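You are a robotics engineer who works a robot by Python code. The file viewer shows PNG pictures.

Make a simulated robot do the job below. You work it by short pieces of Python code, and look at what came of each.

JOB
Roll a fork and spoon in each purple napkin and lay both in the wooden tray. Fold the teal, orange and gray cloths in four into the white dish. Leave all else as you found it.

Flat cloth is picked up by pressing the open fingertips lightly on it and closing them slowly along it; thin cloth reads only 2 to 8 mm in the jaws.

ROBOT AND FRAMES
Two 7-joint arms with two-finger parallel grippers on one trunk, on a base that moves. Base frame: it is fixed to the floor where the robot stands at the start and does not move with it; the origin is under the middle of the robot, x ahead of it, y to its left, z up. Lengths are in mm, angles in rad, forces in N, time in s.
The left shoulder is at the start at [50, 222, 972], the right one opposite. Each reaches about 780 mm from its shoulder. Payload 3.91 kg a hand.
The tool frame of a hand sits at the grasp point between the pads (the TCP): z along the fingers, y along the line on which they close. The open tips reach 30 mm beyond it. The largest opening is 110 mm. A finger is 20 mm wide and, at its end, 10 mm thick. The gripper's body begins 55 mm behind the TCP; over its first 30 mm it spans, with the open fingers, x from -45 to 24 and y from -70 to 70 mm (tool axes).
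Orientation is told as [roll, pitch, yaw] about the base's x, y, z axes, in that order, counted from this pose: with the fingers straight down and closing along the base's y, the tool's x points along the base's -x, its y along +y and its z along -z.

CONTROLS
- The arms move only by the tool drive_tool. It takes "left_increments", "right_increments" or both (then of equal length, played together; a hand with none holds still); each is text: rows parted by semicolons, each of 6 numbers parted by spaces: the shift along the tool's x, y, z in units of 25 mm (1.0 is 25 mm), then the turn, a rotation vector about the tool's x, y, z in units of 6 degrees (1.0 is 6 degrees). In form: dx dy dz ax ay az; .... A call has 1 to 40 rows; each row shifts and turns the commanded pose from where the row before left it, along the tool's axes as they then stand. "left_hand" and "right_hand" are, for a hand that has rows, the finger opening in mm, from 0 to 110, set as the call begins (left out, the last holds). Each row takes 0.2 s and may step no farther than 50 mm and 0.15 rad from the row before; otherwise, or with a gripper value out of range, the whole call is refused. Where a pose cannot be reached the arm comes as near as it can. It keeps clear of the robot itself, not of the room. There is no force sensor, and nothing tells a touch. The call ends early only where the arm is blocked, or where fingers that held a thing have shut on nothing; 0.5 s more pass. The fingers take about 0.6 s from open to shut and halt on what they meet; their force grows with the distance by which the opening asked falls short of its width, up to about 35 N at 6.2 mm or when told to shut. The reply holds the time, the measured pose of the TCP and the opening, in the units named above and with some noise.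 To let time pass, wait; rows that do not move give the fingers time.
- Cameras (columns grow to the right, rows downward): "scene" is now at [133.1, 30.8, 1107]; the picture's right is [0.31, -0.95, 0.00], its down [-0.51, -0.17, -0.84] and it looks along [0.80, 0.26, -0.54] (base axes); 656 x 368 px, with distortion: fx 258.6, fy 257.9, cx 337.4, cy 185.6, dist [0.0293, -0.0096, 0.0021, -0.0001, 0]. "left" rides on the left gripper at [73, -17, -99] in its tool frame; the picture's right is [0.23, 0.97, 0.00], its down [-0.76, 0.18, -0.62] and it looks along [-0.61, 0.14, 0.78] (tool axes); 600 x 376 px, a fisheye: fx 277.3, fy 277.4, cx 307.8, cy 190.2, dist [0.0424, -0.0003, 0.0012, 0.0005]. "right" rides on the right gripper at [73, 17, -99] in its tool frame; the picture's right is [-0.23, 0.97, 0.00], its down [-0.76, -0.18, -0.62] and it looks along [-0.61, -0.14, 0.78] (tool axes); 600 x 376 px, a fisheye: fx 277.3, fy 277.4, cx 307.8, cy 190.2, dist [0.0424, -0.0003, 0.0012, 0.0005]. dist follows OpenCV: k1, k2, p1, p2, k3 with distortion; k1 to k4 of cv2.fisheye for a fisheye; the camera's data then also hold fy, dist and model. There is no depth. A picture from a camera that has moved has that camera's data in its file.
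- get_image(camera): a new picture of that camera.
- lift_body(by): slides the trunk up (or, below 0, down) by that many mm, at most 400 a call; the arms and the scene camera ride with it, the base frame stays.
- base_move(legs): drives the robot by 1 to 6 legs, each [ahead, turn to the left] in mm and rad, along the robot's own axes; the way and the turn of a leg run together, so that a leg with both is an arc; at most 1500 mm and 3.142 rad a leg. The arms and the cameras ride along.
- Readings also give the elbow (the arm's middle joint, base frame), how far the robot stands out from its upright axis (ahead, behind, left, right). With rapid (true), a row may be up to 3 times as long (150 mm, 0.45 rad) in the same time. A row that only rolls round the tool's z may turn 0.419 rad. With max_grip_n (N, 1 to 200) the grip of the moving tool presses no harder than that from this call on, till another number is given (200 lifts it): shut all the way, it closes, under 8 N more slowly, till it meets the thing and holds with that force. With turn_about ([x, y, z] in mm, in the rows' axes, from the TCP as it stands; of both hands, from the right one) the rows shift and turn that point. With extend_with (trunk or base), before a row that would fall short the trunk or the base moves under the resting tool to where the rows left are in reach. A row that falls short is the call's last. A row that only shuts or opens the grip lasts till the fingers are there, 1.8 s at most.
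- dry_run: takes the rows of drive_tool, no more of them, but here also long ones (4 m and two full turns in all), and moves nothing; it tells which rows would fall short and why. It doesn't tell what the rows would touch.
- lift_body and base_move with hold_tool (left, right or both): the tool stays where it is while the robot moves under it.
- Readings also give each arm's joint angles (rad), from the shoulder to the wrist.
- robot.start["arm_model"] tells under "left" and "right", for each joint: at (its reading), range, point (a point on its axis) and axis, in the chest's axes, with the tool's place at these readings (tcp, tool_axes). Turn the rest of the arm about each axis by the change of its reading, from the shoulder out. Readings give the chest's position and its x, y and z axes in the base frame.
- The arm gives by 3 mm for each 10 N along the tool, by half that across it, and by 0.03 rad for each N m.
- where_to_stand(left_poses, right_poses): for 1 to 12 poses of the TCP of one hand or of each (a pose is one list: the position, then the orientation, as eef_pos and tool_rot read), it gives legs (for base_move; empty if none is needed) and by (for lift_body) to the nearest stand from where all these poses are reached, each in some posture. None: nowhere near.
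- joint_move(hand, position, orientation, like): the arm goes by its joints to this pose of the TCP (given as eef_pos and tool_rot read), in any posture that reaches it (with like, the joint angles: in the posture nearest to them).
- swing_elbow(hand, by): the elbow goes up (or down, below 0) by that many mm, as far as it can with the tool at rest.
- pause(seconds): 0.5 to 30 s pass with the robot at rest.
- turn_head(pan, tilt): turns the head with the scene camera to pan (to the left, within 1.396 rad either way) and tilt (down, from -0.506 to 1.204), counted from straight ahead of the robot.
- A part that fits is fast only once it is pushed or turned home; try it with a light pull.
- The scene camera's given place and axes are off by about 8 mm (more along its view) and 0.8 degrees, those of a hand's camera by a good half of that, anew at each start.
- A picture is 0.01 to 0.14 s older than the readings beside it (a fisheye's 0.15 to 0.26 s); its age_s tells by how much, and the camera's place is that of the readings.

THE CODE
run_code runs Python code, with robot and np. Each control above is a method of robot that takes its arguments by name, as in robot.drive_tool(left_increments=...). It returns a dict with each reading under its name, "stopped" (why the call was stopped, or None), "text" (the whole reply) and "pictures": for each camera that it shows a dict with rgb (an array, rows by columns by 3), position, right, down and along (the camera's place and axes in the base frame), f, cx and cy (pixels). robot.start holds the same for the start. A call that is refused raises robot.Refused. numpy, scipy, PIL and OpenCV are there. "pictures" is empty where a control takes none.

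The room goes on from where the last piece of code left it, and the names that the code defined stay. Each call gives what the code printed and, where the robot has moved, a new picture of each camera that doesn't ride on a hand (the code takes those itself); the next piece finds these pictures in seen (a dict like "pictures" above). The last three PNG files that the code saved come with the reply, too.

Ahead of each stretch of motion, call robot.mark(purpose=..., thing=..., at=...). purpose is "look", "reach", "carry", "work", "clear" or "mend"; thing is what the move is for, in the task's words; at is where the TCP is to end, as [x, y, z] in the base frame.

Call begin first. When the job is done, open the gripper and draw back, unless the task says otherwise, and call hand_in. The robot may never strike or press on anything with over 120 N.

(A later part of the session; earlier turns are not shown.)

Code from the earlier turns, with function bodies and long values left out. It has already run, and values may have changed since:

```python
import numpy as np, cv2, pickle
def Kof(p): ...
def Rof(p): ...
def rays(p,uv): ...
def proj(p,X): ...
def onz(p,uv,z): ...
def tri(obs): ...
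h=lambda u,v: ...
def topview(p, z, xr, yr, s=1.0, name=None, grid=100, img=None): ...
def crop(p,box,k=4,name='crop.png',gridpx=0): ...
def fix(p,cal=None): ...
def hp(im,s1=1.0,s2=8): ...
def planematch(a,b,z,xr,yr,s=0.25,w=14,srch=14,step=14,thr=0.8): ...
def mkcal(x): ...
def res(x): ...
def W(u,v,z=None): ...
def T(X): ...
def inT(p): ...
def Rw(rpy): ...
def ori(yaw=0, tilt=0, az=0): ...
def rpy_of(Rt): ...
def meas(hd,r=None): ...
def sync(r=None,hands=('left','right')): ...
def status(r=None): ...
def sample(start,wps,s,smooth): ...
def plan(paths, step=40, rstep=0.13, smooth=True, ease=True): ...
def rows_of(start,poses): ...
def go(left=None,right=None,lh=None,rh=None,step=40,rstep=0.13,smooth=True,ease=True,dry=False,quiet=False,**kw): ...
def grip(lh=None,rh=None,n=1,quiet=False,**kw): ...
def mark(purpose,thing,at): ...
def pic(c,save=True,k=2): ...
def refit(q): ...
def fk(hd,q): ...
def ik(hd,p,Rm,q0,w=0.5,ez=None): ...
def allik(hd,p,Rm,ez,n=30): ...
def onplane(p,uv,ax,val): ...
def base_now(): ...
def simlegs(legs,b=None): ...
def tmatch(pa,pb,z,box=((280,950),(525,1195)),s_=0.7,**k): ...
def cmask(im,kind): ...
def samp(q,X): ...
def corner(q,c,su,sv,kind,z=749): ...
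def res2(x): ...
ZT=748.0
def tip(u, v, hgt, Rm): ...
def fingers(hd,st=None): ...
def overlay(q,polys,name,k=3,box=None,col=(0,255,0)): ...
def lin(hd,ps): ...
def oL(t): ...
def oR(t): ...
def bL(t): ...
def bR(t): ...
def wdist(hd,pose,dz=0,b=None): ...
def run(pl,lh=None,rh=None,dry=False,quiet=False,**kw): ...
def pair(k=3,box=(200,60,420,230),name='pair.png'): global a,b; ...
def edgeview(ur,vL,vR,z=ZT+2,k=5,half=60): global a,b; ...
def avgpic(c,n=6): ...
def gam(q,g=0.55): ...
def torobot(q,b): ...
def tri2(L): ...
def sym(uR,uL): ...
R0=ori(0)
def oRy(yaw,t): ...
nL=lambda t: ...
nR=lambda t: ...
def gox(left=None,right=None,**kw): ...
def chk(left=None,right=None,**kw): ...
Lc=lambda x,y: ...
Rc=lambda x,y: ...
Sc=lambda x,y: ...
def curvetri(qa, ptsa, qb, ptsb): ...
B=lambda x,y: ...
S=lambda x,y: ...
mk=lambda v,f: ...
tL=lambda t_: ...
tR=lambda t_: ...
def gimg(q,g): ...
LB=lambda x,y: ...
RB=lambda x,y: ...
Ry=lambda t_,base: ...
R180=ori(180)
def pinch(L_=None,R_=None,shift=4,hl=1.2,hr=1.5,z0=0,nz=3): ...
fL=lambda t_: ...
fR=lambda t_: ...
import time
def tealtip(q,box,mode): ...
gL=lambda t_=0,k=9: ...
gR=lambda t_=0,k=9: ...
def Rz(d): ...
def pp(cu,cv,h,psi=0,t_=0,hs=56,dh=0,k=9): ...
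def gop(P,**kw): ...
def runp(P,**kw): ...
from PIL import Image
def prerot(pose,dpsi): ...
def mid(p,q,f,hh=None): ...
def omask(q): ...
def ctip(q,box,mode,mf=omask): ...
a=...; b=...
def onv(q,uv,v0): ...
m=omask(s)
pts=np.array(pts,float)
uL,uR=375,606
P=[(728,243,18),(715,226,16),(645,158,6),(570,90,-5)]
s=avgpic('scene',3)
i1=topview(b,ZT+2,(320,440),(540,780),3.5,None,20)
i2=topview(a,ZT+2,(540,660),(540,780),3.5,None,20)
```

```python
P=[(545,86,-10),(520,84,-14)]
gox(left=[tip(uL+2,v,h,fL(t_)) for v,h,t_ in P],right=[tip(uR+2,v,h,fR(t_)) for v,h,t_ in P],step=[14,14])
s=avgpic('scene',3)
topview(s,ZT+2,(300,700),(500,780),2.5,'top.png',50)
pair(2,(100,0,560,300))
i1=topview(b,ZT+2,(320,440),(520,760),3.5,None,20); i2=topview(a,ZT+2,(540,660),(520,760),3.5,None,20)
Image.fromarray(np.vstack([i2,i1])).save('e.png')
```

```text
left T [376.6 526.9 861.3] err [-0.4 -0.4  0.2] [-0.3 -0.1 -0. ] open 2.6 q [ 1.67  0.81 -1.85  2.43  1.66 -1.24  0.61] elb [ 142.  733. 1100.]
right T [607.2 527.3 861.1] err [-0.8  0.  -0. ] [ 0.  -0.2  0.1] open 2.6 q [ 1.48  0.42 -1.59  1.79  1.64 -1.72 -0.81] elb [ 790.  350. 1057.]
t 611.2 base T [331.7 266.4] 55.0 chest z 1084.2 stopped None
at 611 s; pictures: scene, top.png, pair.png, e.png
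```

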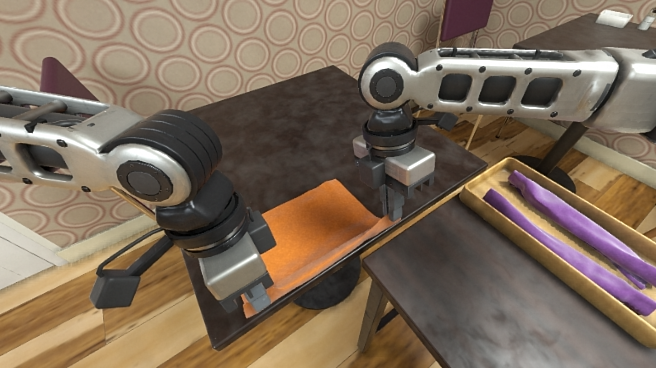

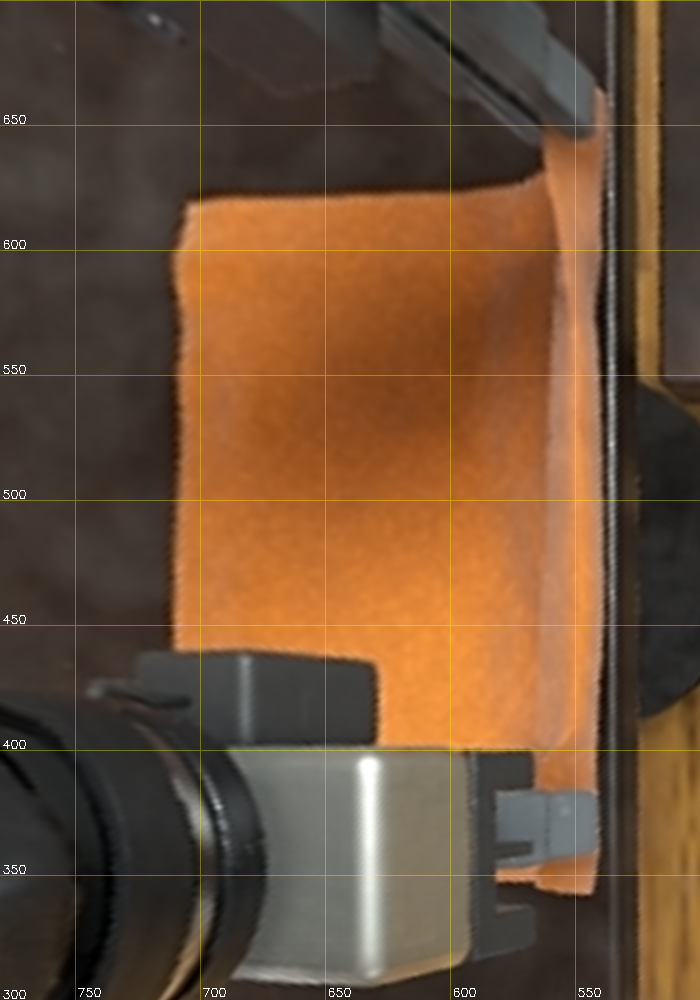

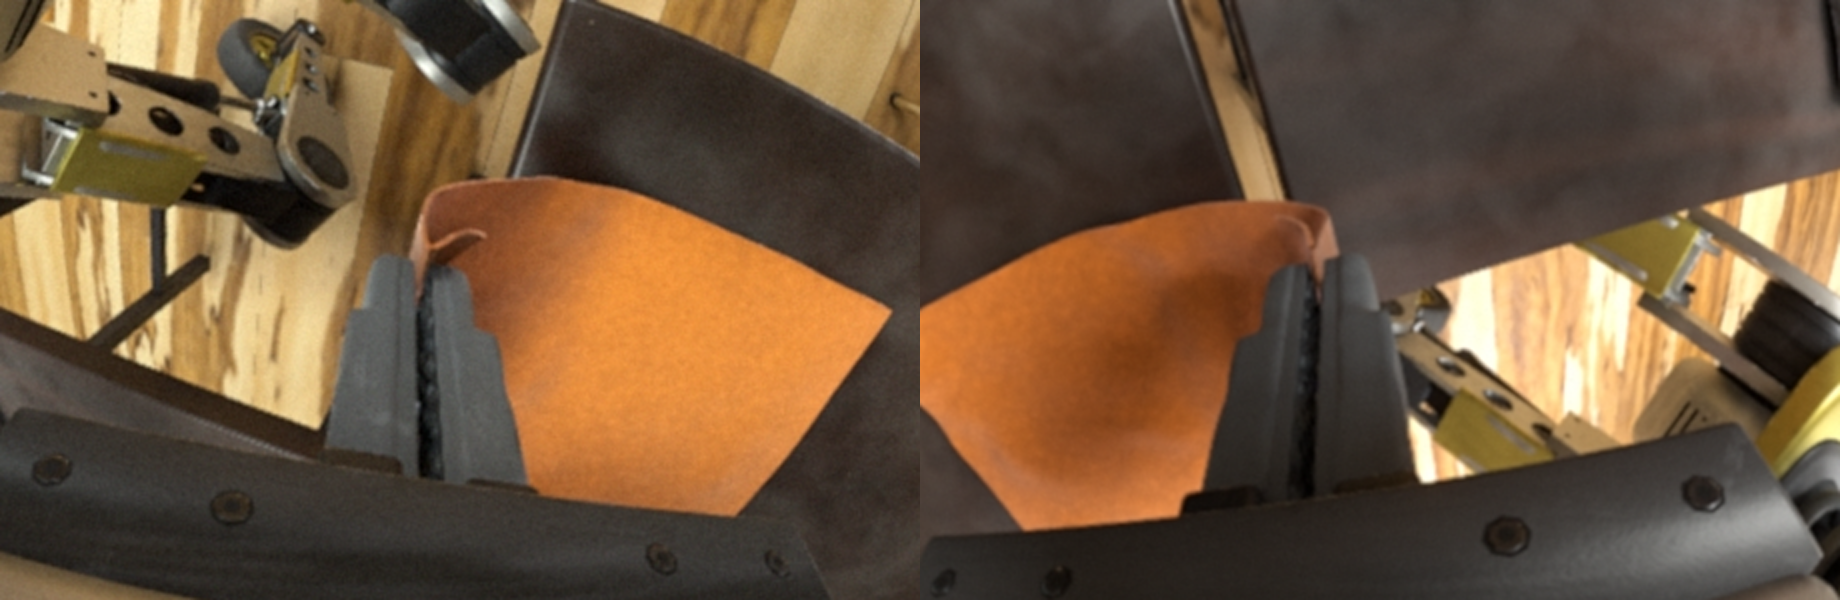

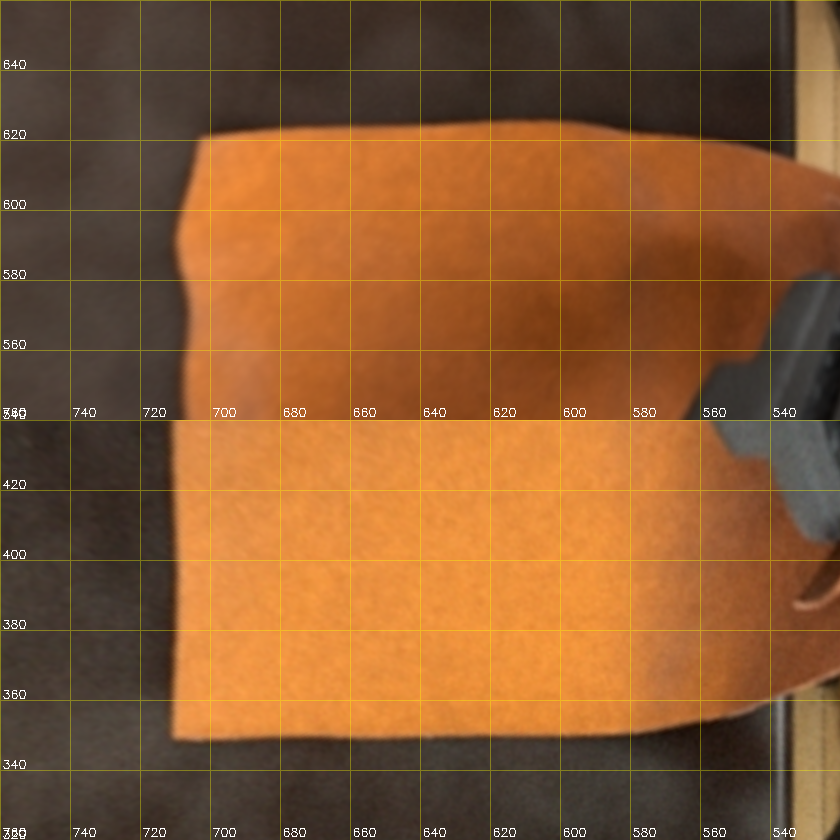

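```python
P=[(375,552,91,-12),(373,587,85,-10),(371.5,630,62,-6),(371,660,32,0)]
gox(left=[tip(u,v,h,fL(t_)) for u,v,h,t_ in P],right=[tip(u+232,v-1,h,fR(t_)) for u,v,h,t_ in P],step=[22,24,24,20])
s=avgpic('scene',3)
crop(s,(190,150,400,330),5,'c.png')
pair(2,(100,0,500,300))
i1=topview(b,ZT+2,(320,440),(540,740),4,None,20); i2=topview(a,ZT+2,(540,660),(540,740),4,None,20)
Image.fromarray(np.vstack([i2,i1])).save('e.png')
```

```text
left T [370.8 660.3 809.4] err [-0.2  0.3 -0.6] [-0.1 -0.2 -0.1] open 2.6 q [ 1.61  0.95 -1.94  2.19  1.39 -1.28  0.3 ] elb [ 102.  725. 1084.]
right T [602.2 659.3 809.6] err [-0.8  0.3 -0.4] [-0.2  0.1  0.1] open 2.6 q [ 1.41  0.16 -1.62  1.31  1.44 -1.46 -1.02] elb [ 735.  406. 1035.]
t 613.2 base T [331.7 266.4] 55.0 chest z 1084.0 stopped None
at 613 s; pictures: scene, c.png, pair.png, e.png
```

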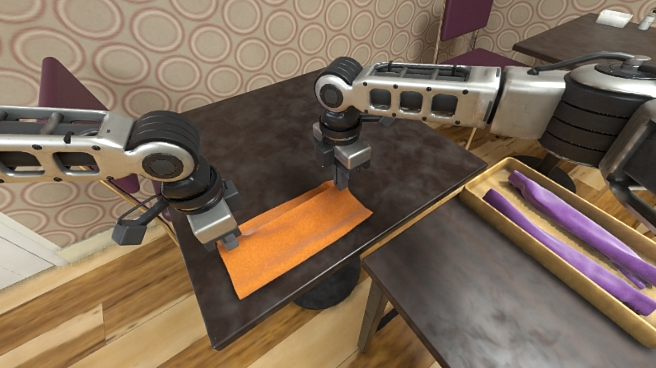

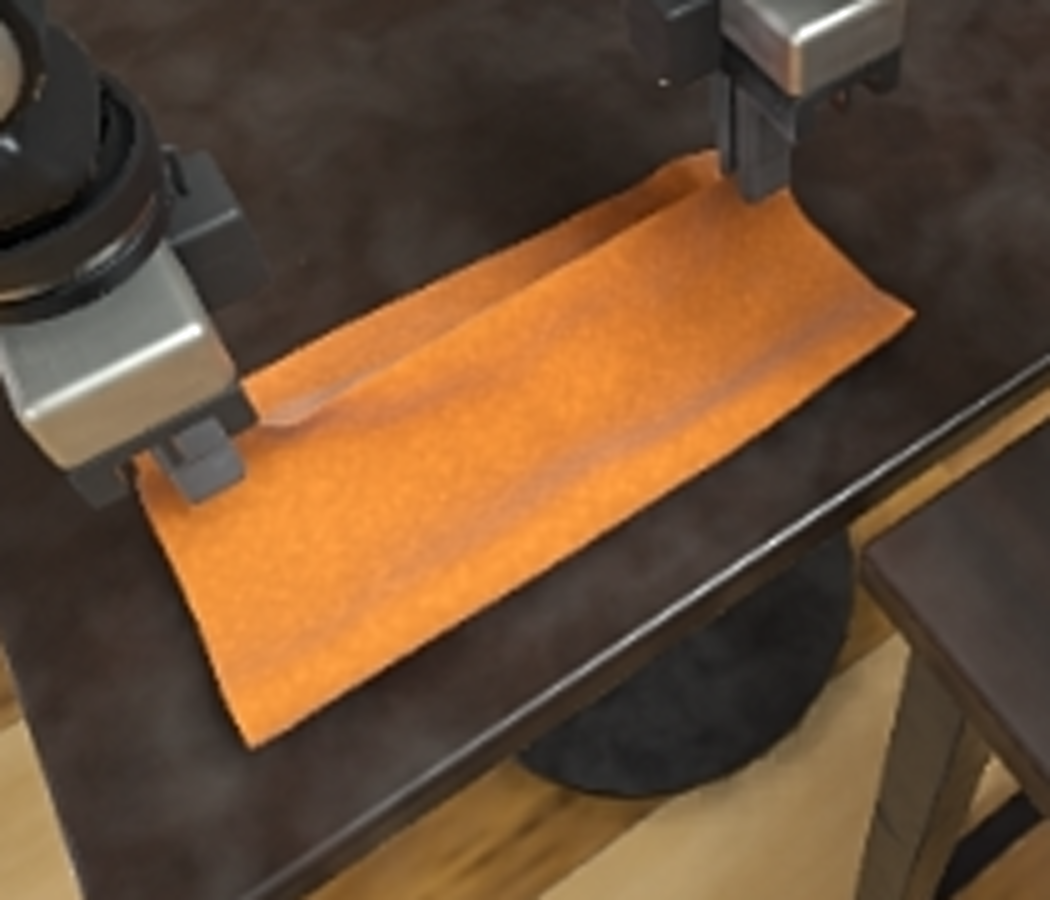

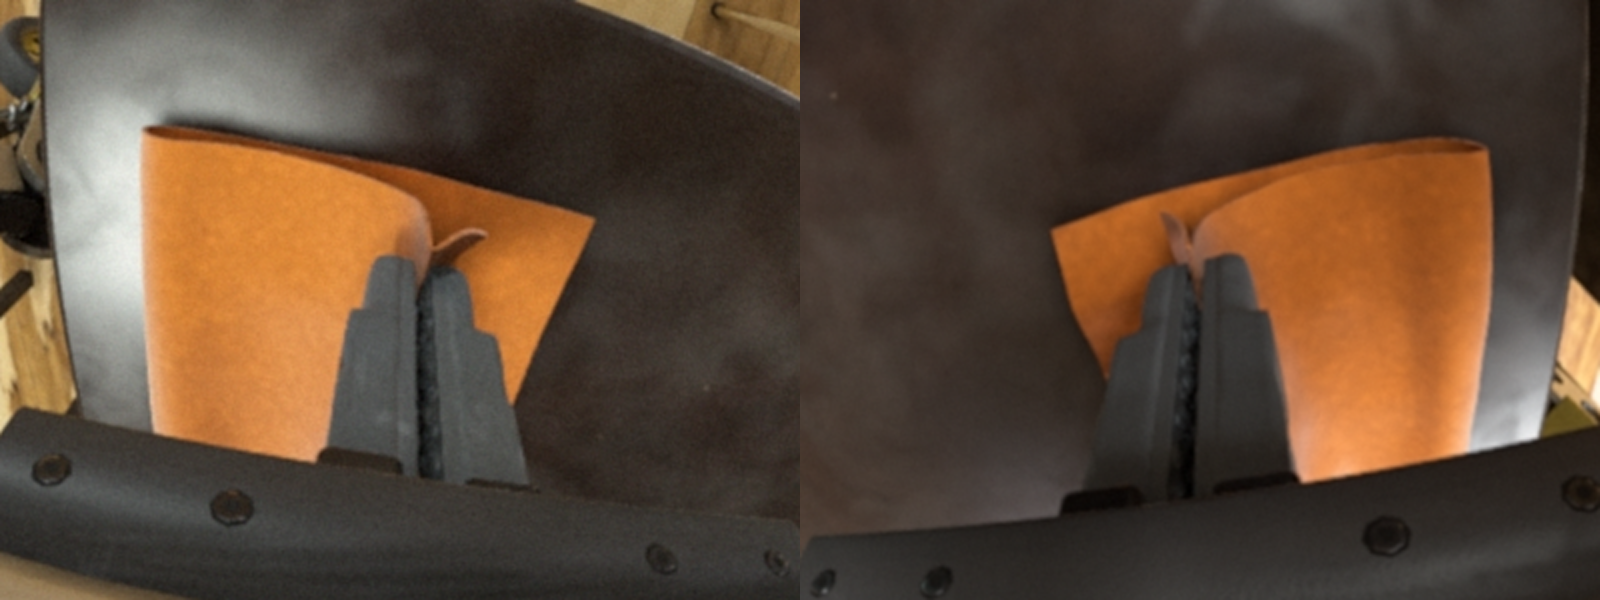

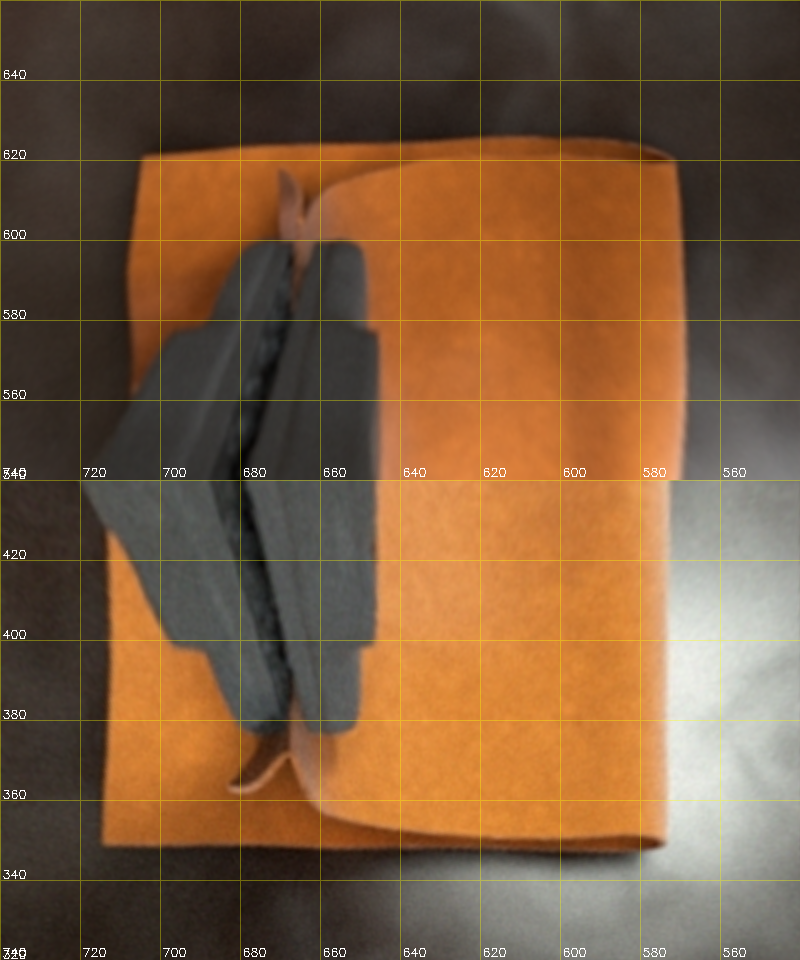

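```python
P=[(370.5,673,21,12),(370.5,672,12,12),(370.5,670,5.8,0)]
gox(left=[tip(u,v,h,fL(t_)) for u,v,h,t_ in P],right=[tip(u+233.5,v-5,h+0.2,fR(t_)) for u,v,h,t_ in P],step=[12,8,6],rstep=0.1)
pair(2,(100,0,500,300),'p0.png')
```

```text
left T [370.4 669.8 784.2] err [-0.1 -0.2  0.4] [ 0.1 -0.2 -0.2] open 2.6 q [ 1.58  0.93 -1.99  2.13  1.34 -1.22  0.28] elb [ 106.  726. 1077.]
right T [602.7 664.8 784.2] err [-1.3 -0.2  0.2] [-0.2  0.2  0.3] open 2.6 q [ 1.36  0.13 -1.64  1.24  1.41 -1.42 -1.06] elb [ 728.  409. 1021.]
t 615.2 base T [331.7 266.4] 55.0 chest z 1084.0 stopped None
at 615 s; pictures: scene, p0.png
```

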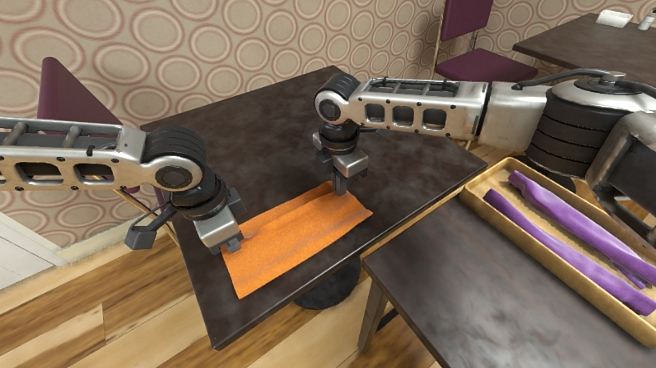

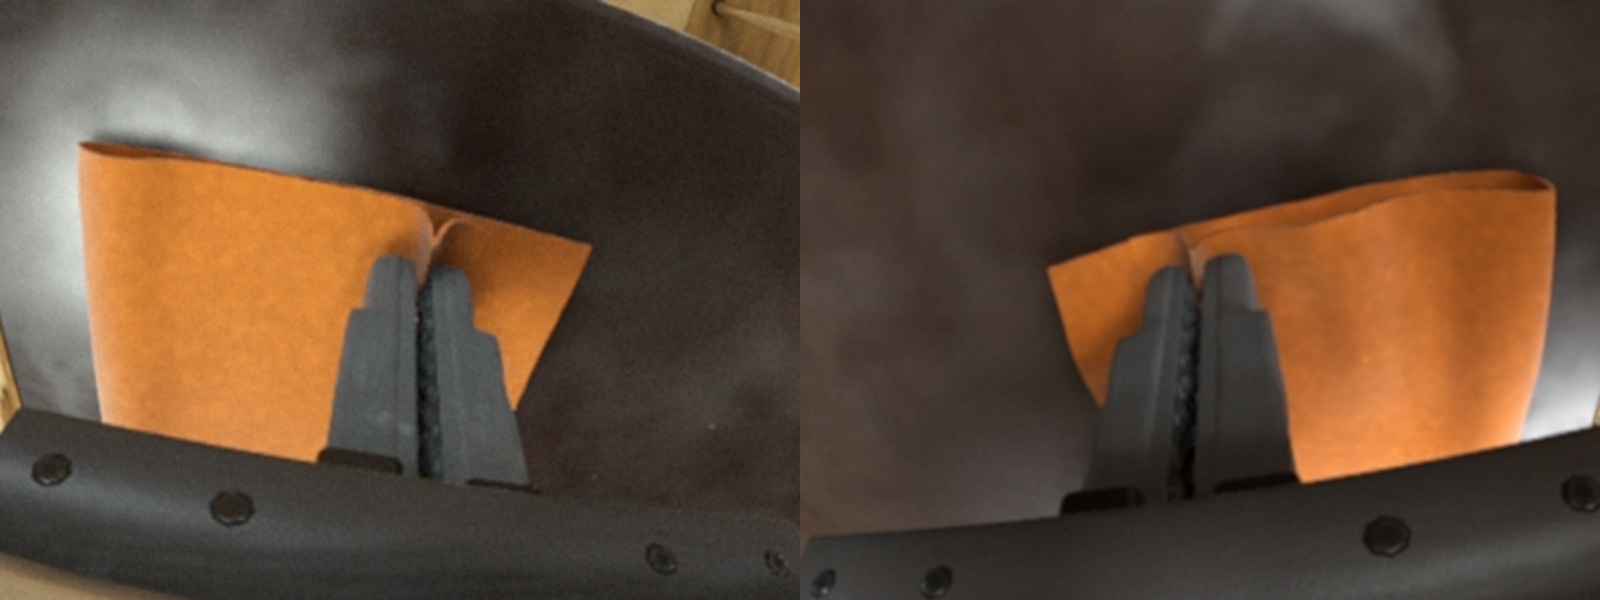

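```python
mark('clear','orange cloth',tip(370,688,45,R0)[0])
run({'left':[tip(370.5,v,5.8,R0) for v in (675,678)],'right':[tip(605.5,v-5,6.0,R180) for v in (675,678)]},lh=19,rh=19,quiet=True)
run({'left':[tip(370.5,v,5.8,R0) for v in (684,688)],'right':[tip(605.5,v-5,6.0,R180) for v in (684,688)]},lh=38,rh=38,quiet=True)
pair(2,(100,0,500,300),'p1.png')
gox(left=[tip(372,688,45,R0)],right=[tip(605.5,683,45,R180)],step=20,quiet=True)
s=avgpic('scene',3); a=avgpic('right',2); b=avgpic('left',3)
i1=topview(b,ZT+3,(320,440),(540,740),4,None,20); i2=topview(a,ZT+3,(540,660),(540,740),4,None,20)
Image.fromarray(np.vstack([i2,i1])).save('e.png')
pair(2,(100,0,500,300))
```

```text
at 618 s; pictures: scene, p1.png, e.png, pair.png
```

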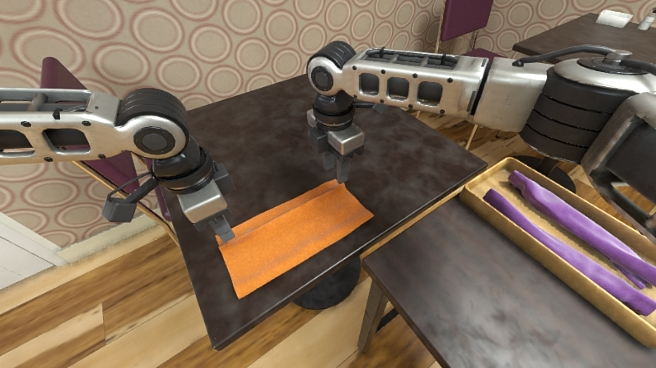

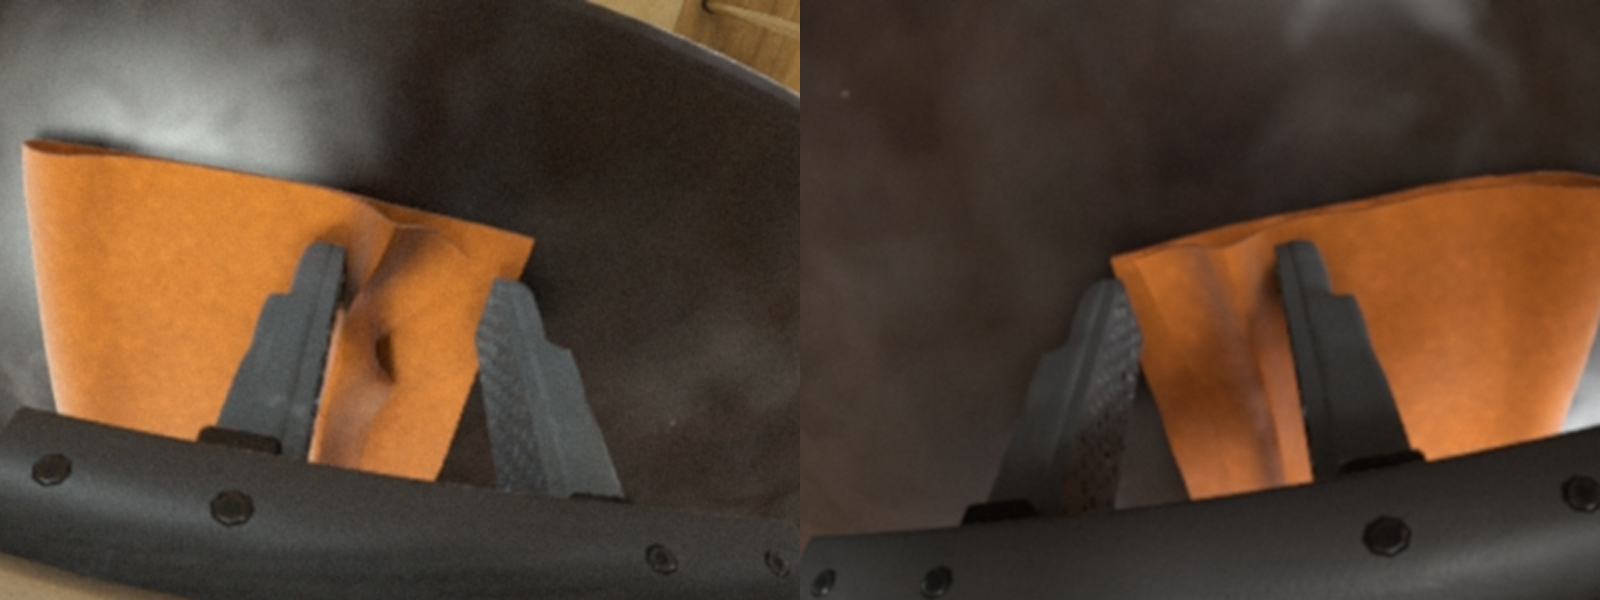

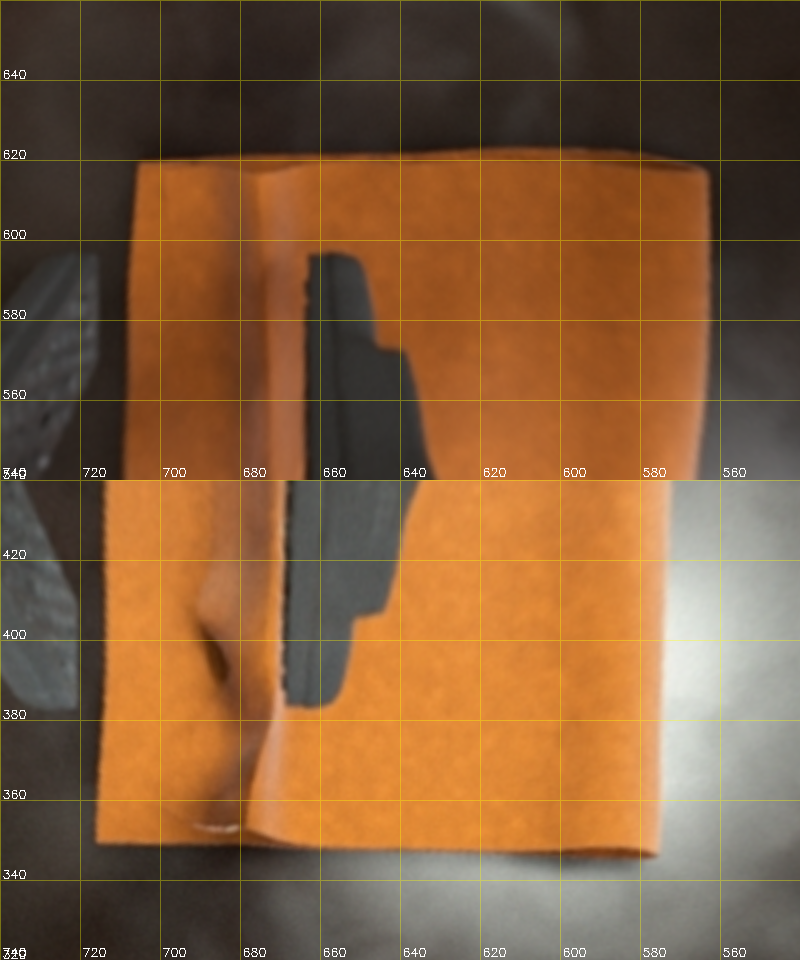

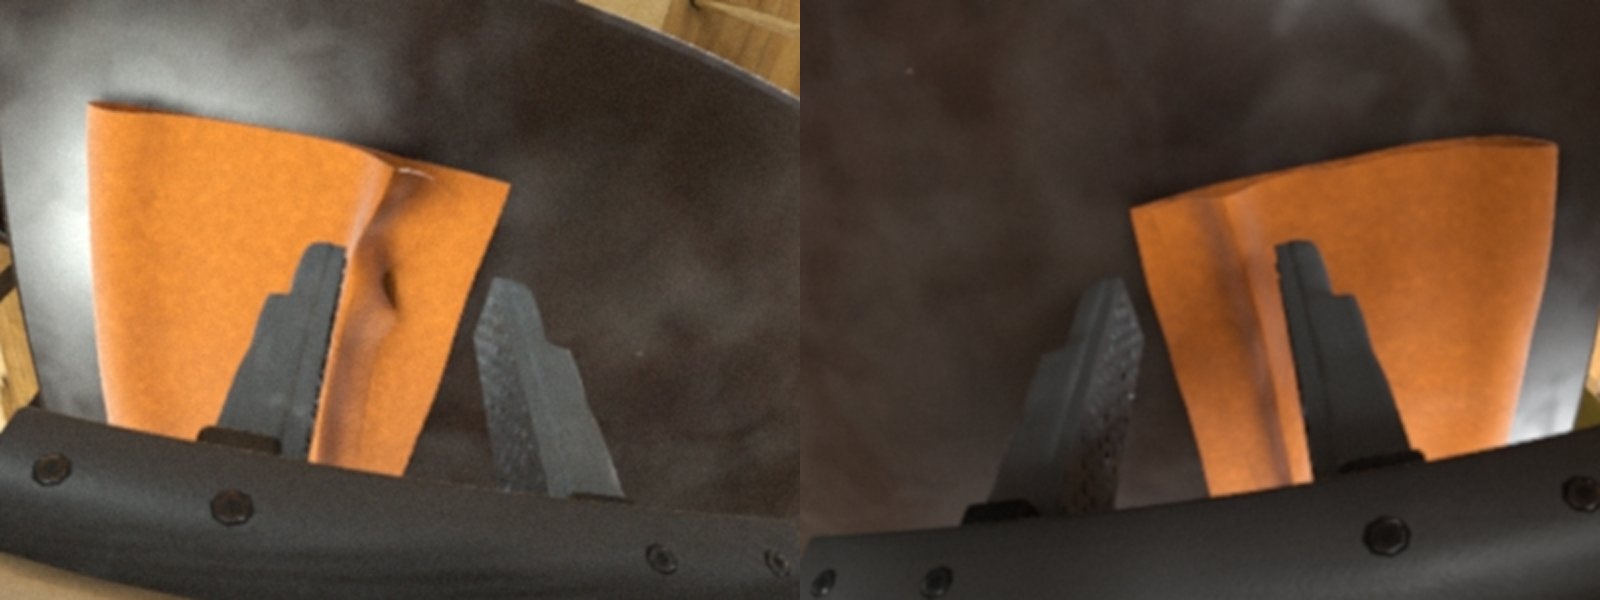

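```python
s=avgpic('scene',6); a=avgpic('right',5); b=avgpic('left',6)
def enh(im,lo=0.5,hi=99.8):
    g=im.astype(float); l,h=np.percentile(g,lo),np.percentile(g,hi); return np.clip((g-l)/(h-l)*255,0,255).astype(np.uint8)
crop(s,(205,170,385,305),7,'c.png')
i1=cv2.resize(b['rgb'][60:200,240:380],None,fx=6,fy=6,interpolation=cv2.INTER_CUBIC); i2=cv2.resize(a['rgb'][60:200,240:380],None,fx=6,fy=6,interpolation=cv2.INTER_CUBIC)
Image.fromarray(np.hstack([i1,i2])).save('pair.png')
```

```text
at 618 s; pictures: c.png, pair.png
```

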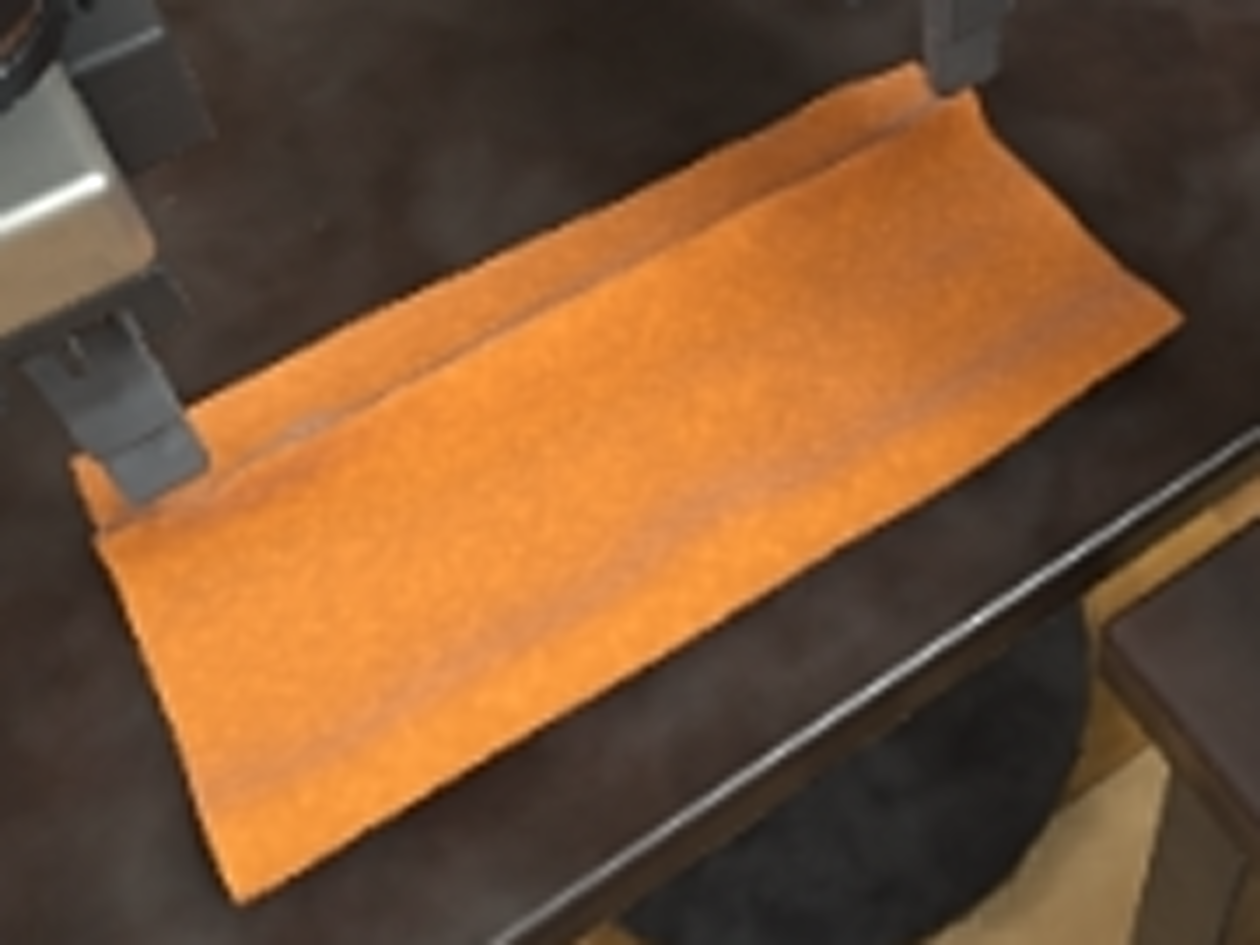

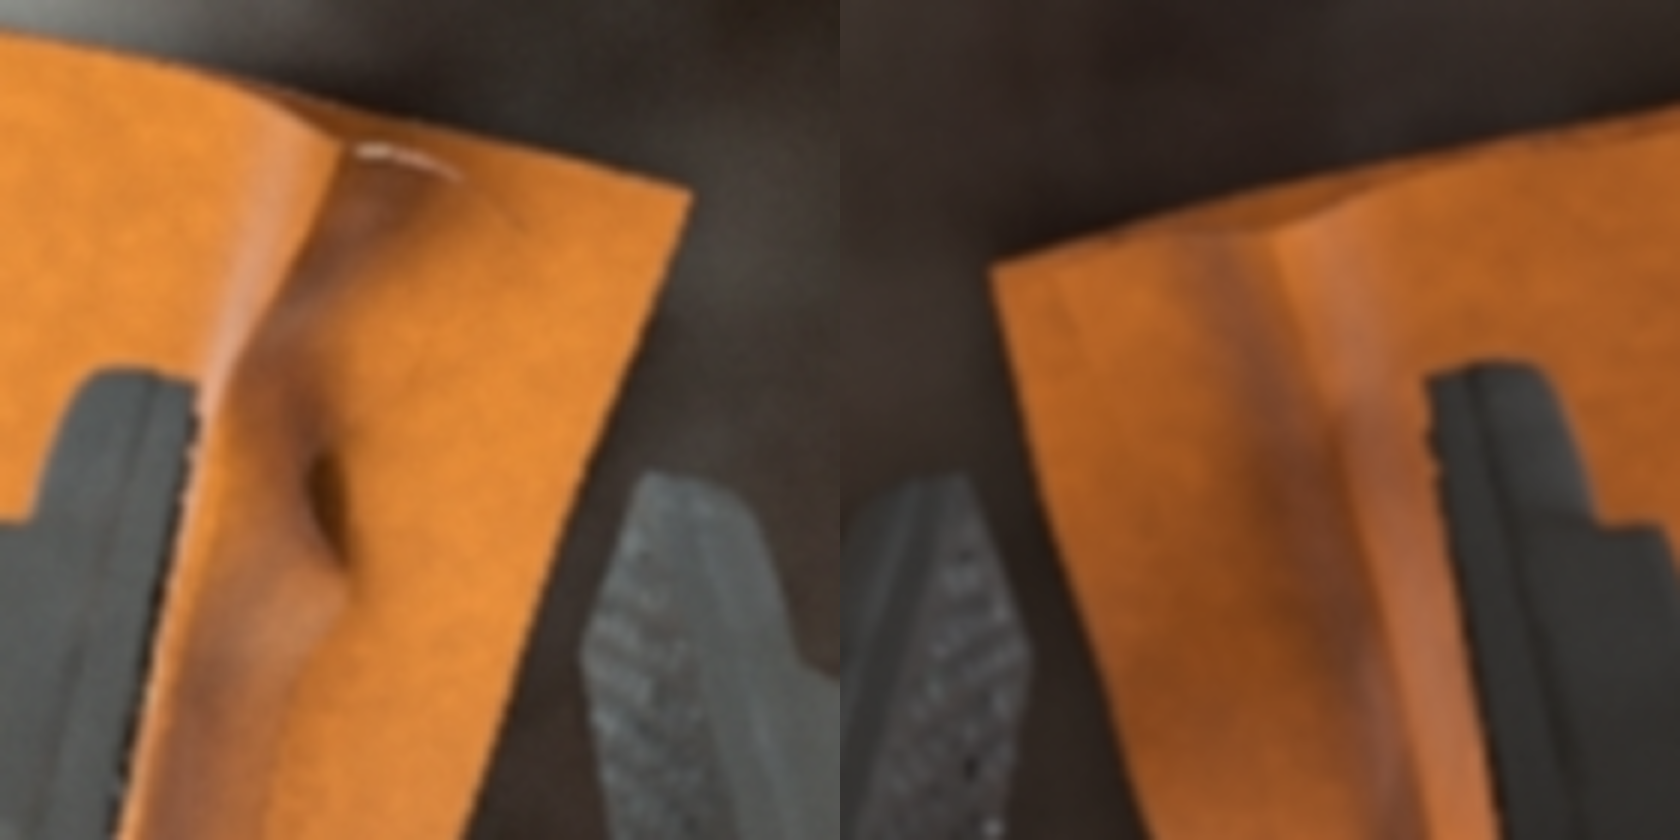

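```python
mark('reach','orange cloth: short end',tip(595,698,4,gL())[0])
gox(left=[tip(450,700,70,ori(-45,4,-90)),tip(560,725,60,ori(-82,9,-90)),tip(594,700,32,gL())],right=[tip(615,610,60,ori(135,4,90)),tip(600,577,55,ori(98,9,90)),tip(594,581,32,gR())],step=[40,40,25],rstep=0.145,lh=41,rh=40)
s=avgpic('scene',3); a=avgpic('right',4); b=avgpic('left',5)
topview(s,ZT+4,(300,700),(520,780),2.5,'top.png',50)
i1=topview(b,ZT+3,(530,650),(640,740),6,None,10); i2=topview(a,ZT+4,(530,650),(540,640),6,None,10)
Image.fromarray(np.hstack([i1,i2])).save('e.png')
pair(3,(180,20,440,240))
```

```text
left T [593.9 704.2 809.3] err [-0.1 -0.5 -0.3] [-0.2  0.1  0. ] open 40.6 q [ 1.5   0.22 -1.76  1.13  1.76 -1.36 -1.64] elb [ 314.  703. 1058.]
right T [593.4 575.4 809.6] err [-0.6 -0.9 -0. ] [-0.1  0.2  0.2] open 40.6 q [ 1.3   0.46 -1.56  1.88  1.2  -1.44  0.82] elb [ 790.  334. 1010.]
t 621.4 base T [331.7 266.4] 55.0 chest z 1083.4 stopped None
at 621 s; pictures: scene, top.png, e.png, pair.png
```

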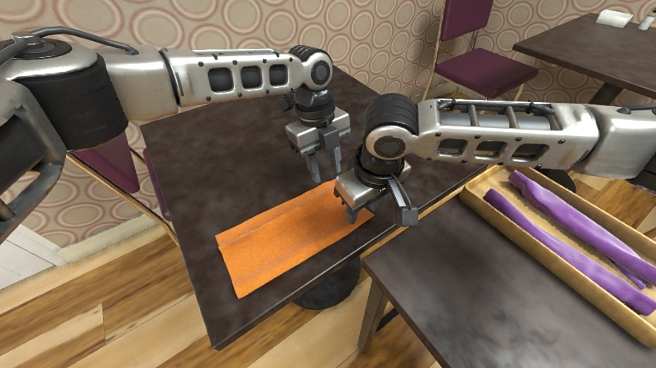

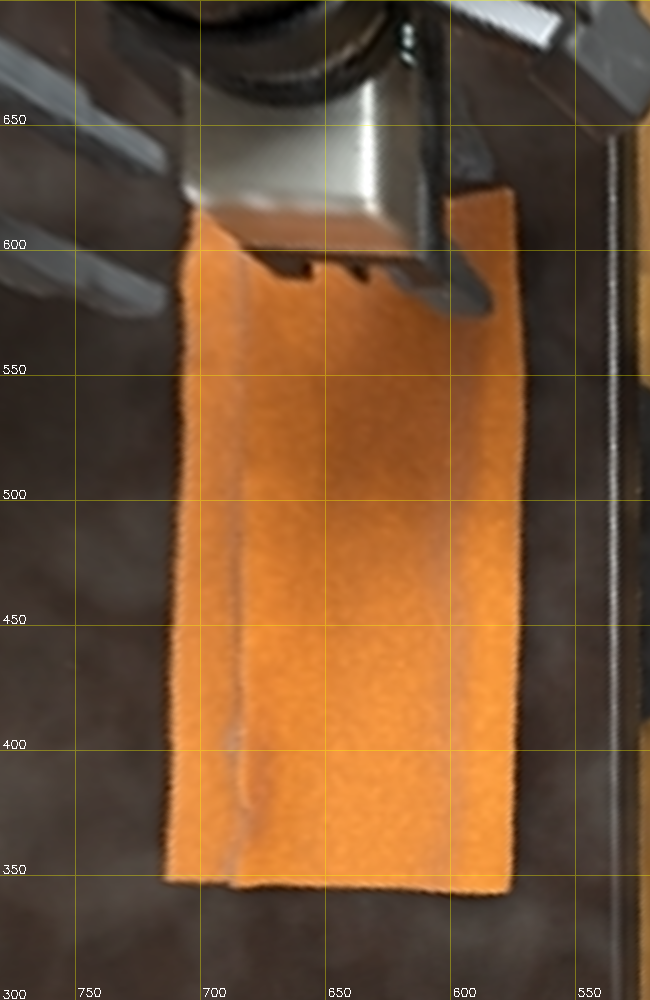

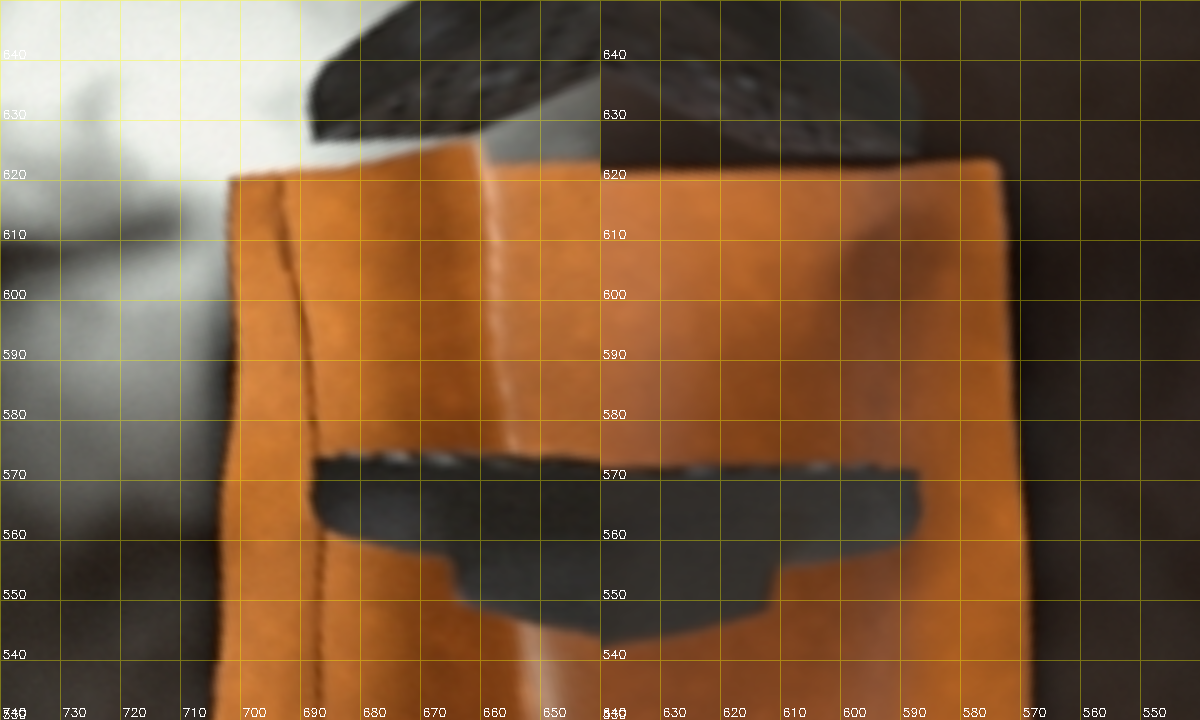

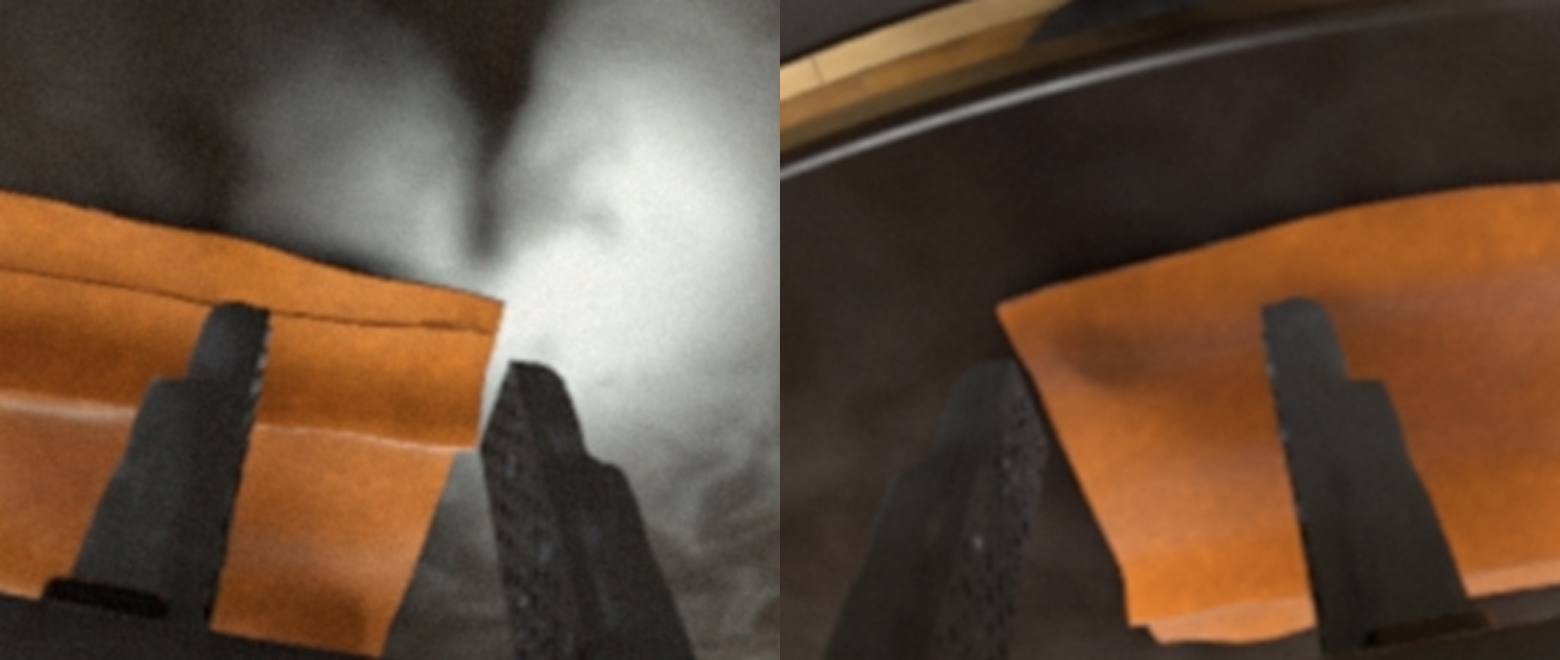

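```python
gox(left=[tip(595,692,16,gL())],right=[tip(596.5,586,18,gR())],step=16,quiet=True)
pinch(L_=(595,692,gL(),(-1,0)),R_=(596.5,586,gR(),(-1,0)),hl=2.0,hr=3.2,shift=2,nz=4)
pair(3,(180,20,440,240))
```

```text
left err [-0.2 -0.1  2.4]
right err [-0.3 -0.1  2.3]
left T [593.6 696.  782.2] err [ 0.6 -0.7  2.6] [ 0.1 -0.4 -0. ] open 5.4 q [ 1.44  0.21 -1.77  1.14  1.71 -1.32 -1.63] elb [ 315.  701. 1042.]
right T [593.9 581.2 783.2] err [-0.6 -0.1  2.4] [-0.2 -0.1  0.1] open 5.9 q [ 1.25  0.44 -1.58  1.82  1.14 -1.4   0.8 ] elb [784. 337. 997.]
t 627.3 base T [331.7 266.4] 55.0 chest z 1083.4 stopped None
at 627 s; pictures: scene, pair.png
```

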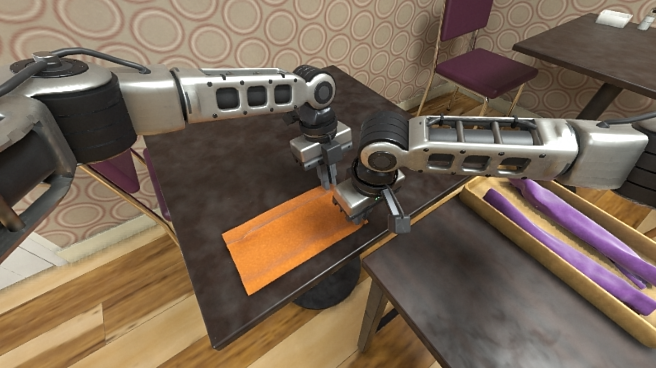

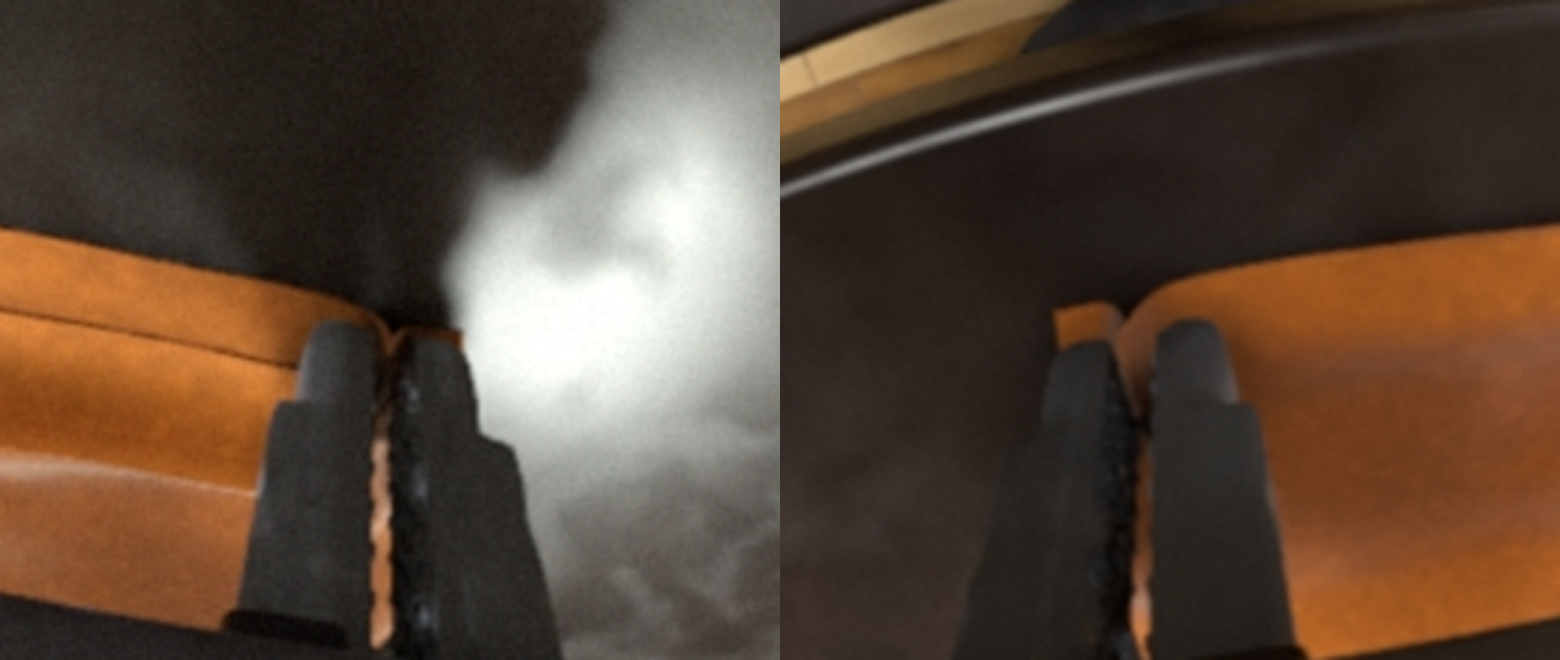

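```python
mark('carry','orange cloth: second fold into the white dish',tip(875,96,28,gL())[0])
HS=53
gop([(594,639,25,0,0,HS),(578,638,110,0,0,HS),(555,636,215,4,4,HS),(555,628,285,20,10,HS),(570,615,315,38,14,HS),(580,608,320,55,16,HS)],step=[12,26,32,32,32,32],rstep=0.1,lh=0,rh=0,max_grip_n=18)
time.sleep(1.0)
s=avgpic('scene',3)
crop(s,(200,0,420,260),4,'c.png')
pair(2,(100,0,500,300))
```

```text
left T [ 527.8  634.6 1096.7] err [-0.3  0.2  0.2] [0.1 0.1 0.1] open 4.6 q [ 2.15  0.52 -1.6   1.82  1.9  -1.48 -0.26] elb [ 203.  696. 1230.]
right T [ 623.1  567.9 1096.4] err [ 0.5 -0.3 -0.1] [ 0.1  0.2 -0.2] open 4.6 q [ 1.88  0.53 -1.26  1.84  1.72 -1.72 -0.23] elb [ 799.  311. 1169.]
t 631.6 base T [331.7 266.4] 55.0 chest z 1083.3 stopped None
at 632 s; pictures: scene, c.png, pair.png
```

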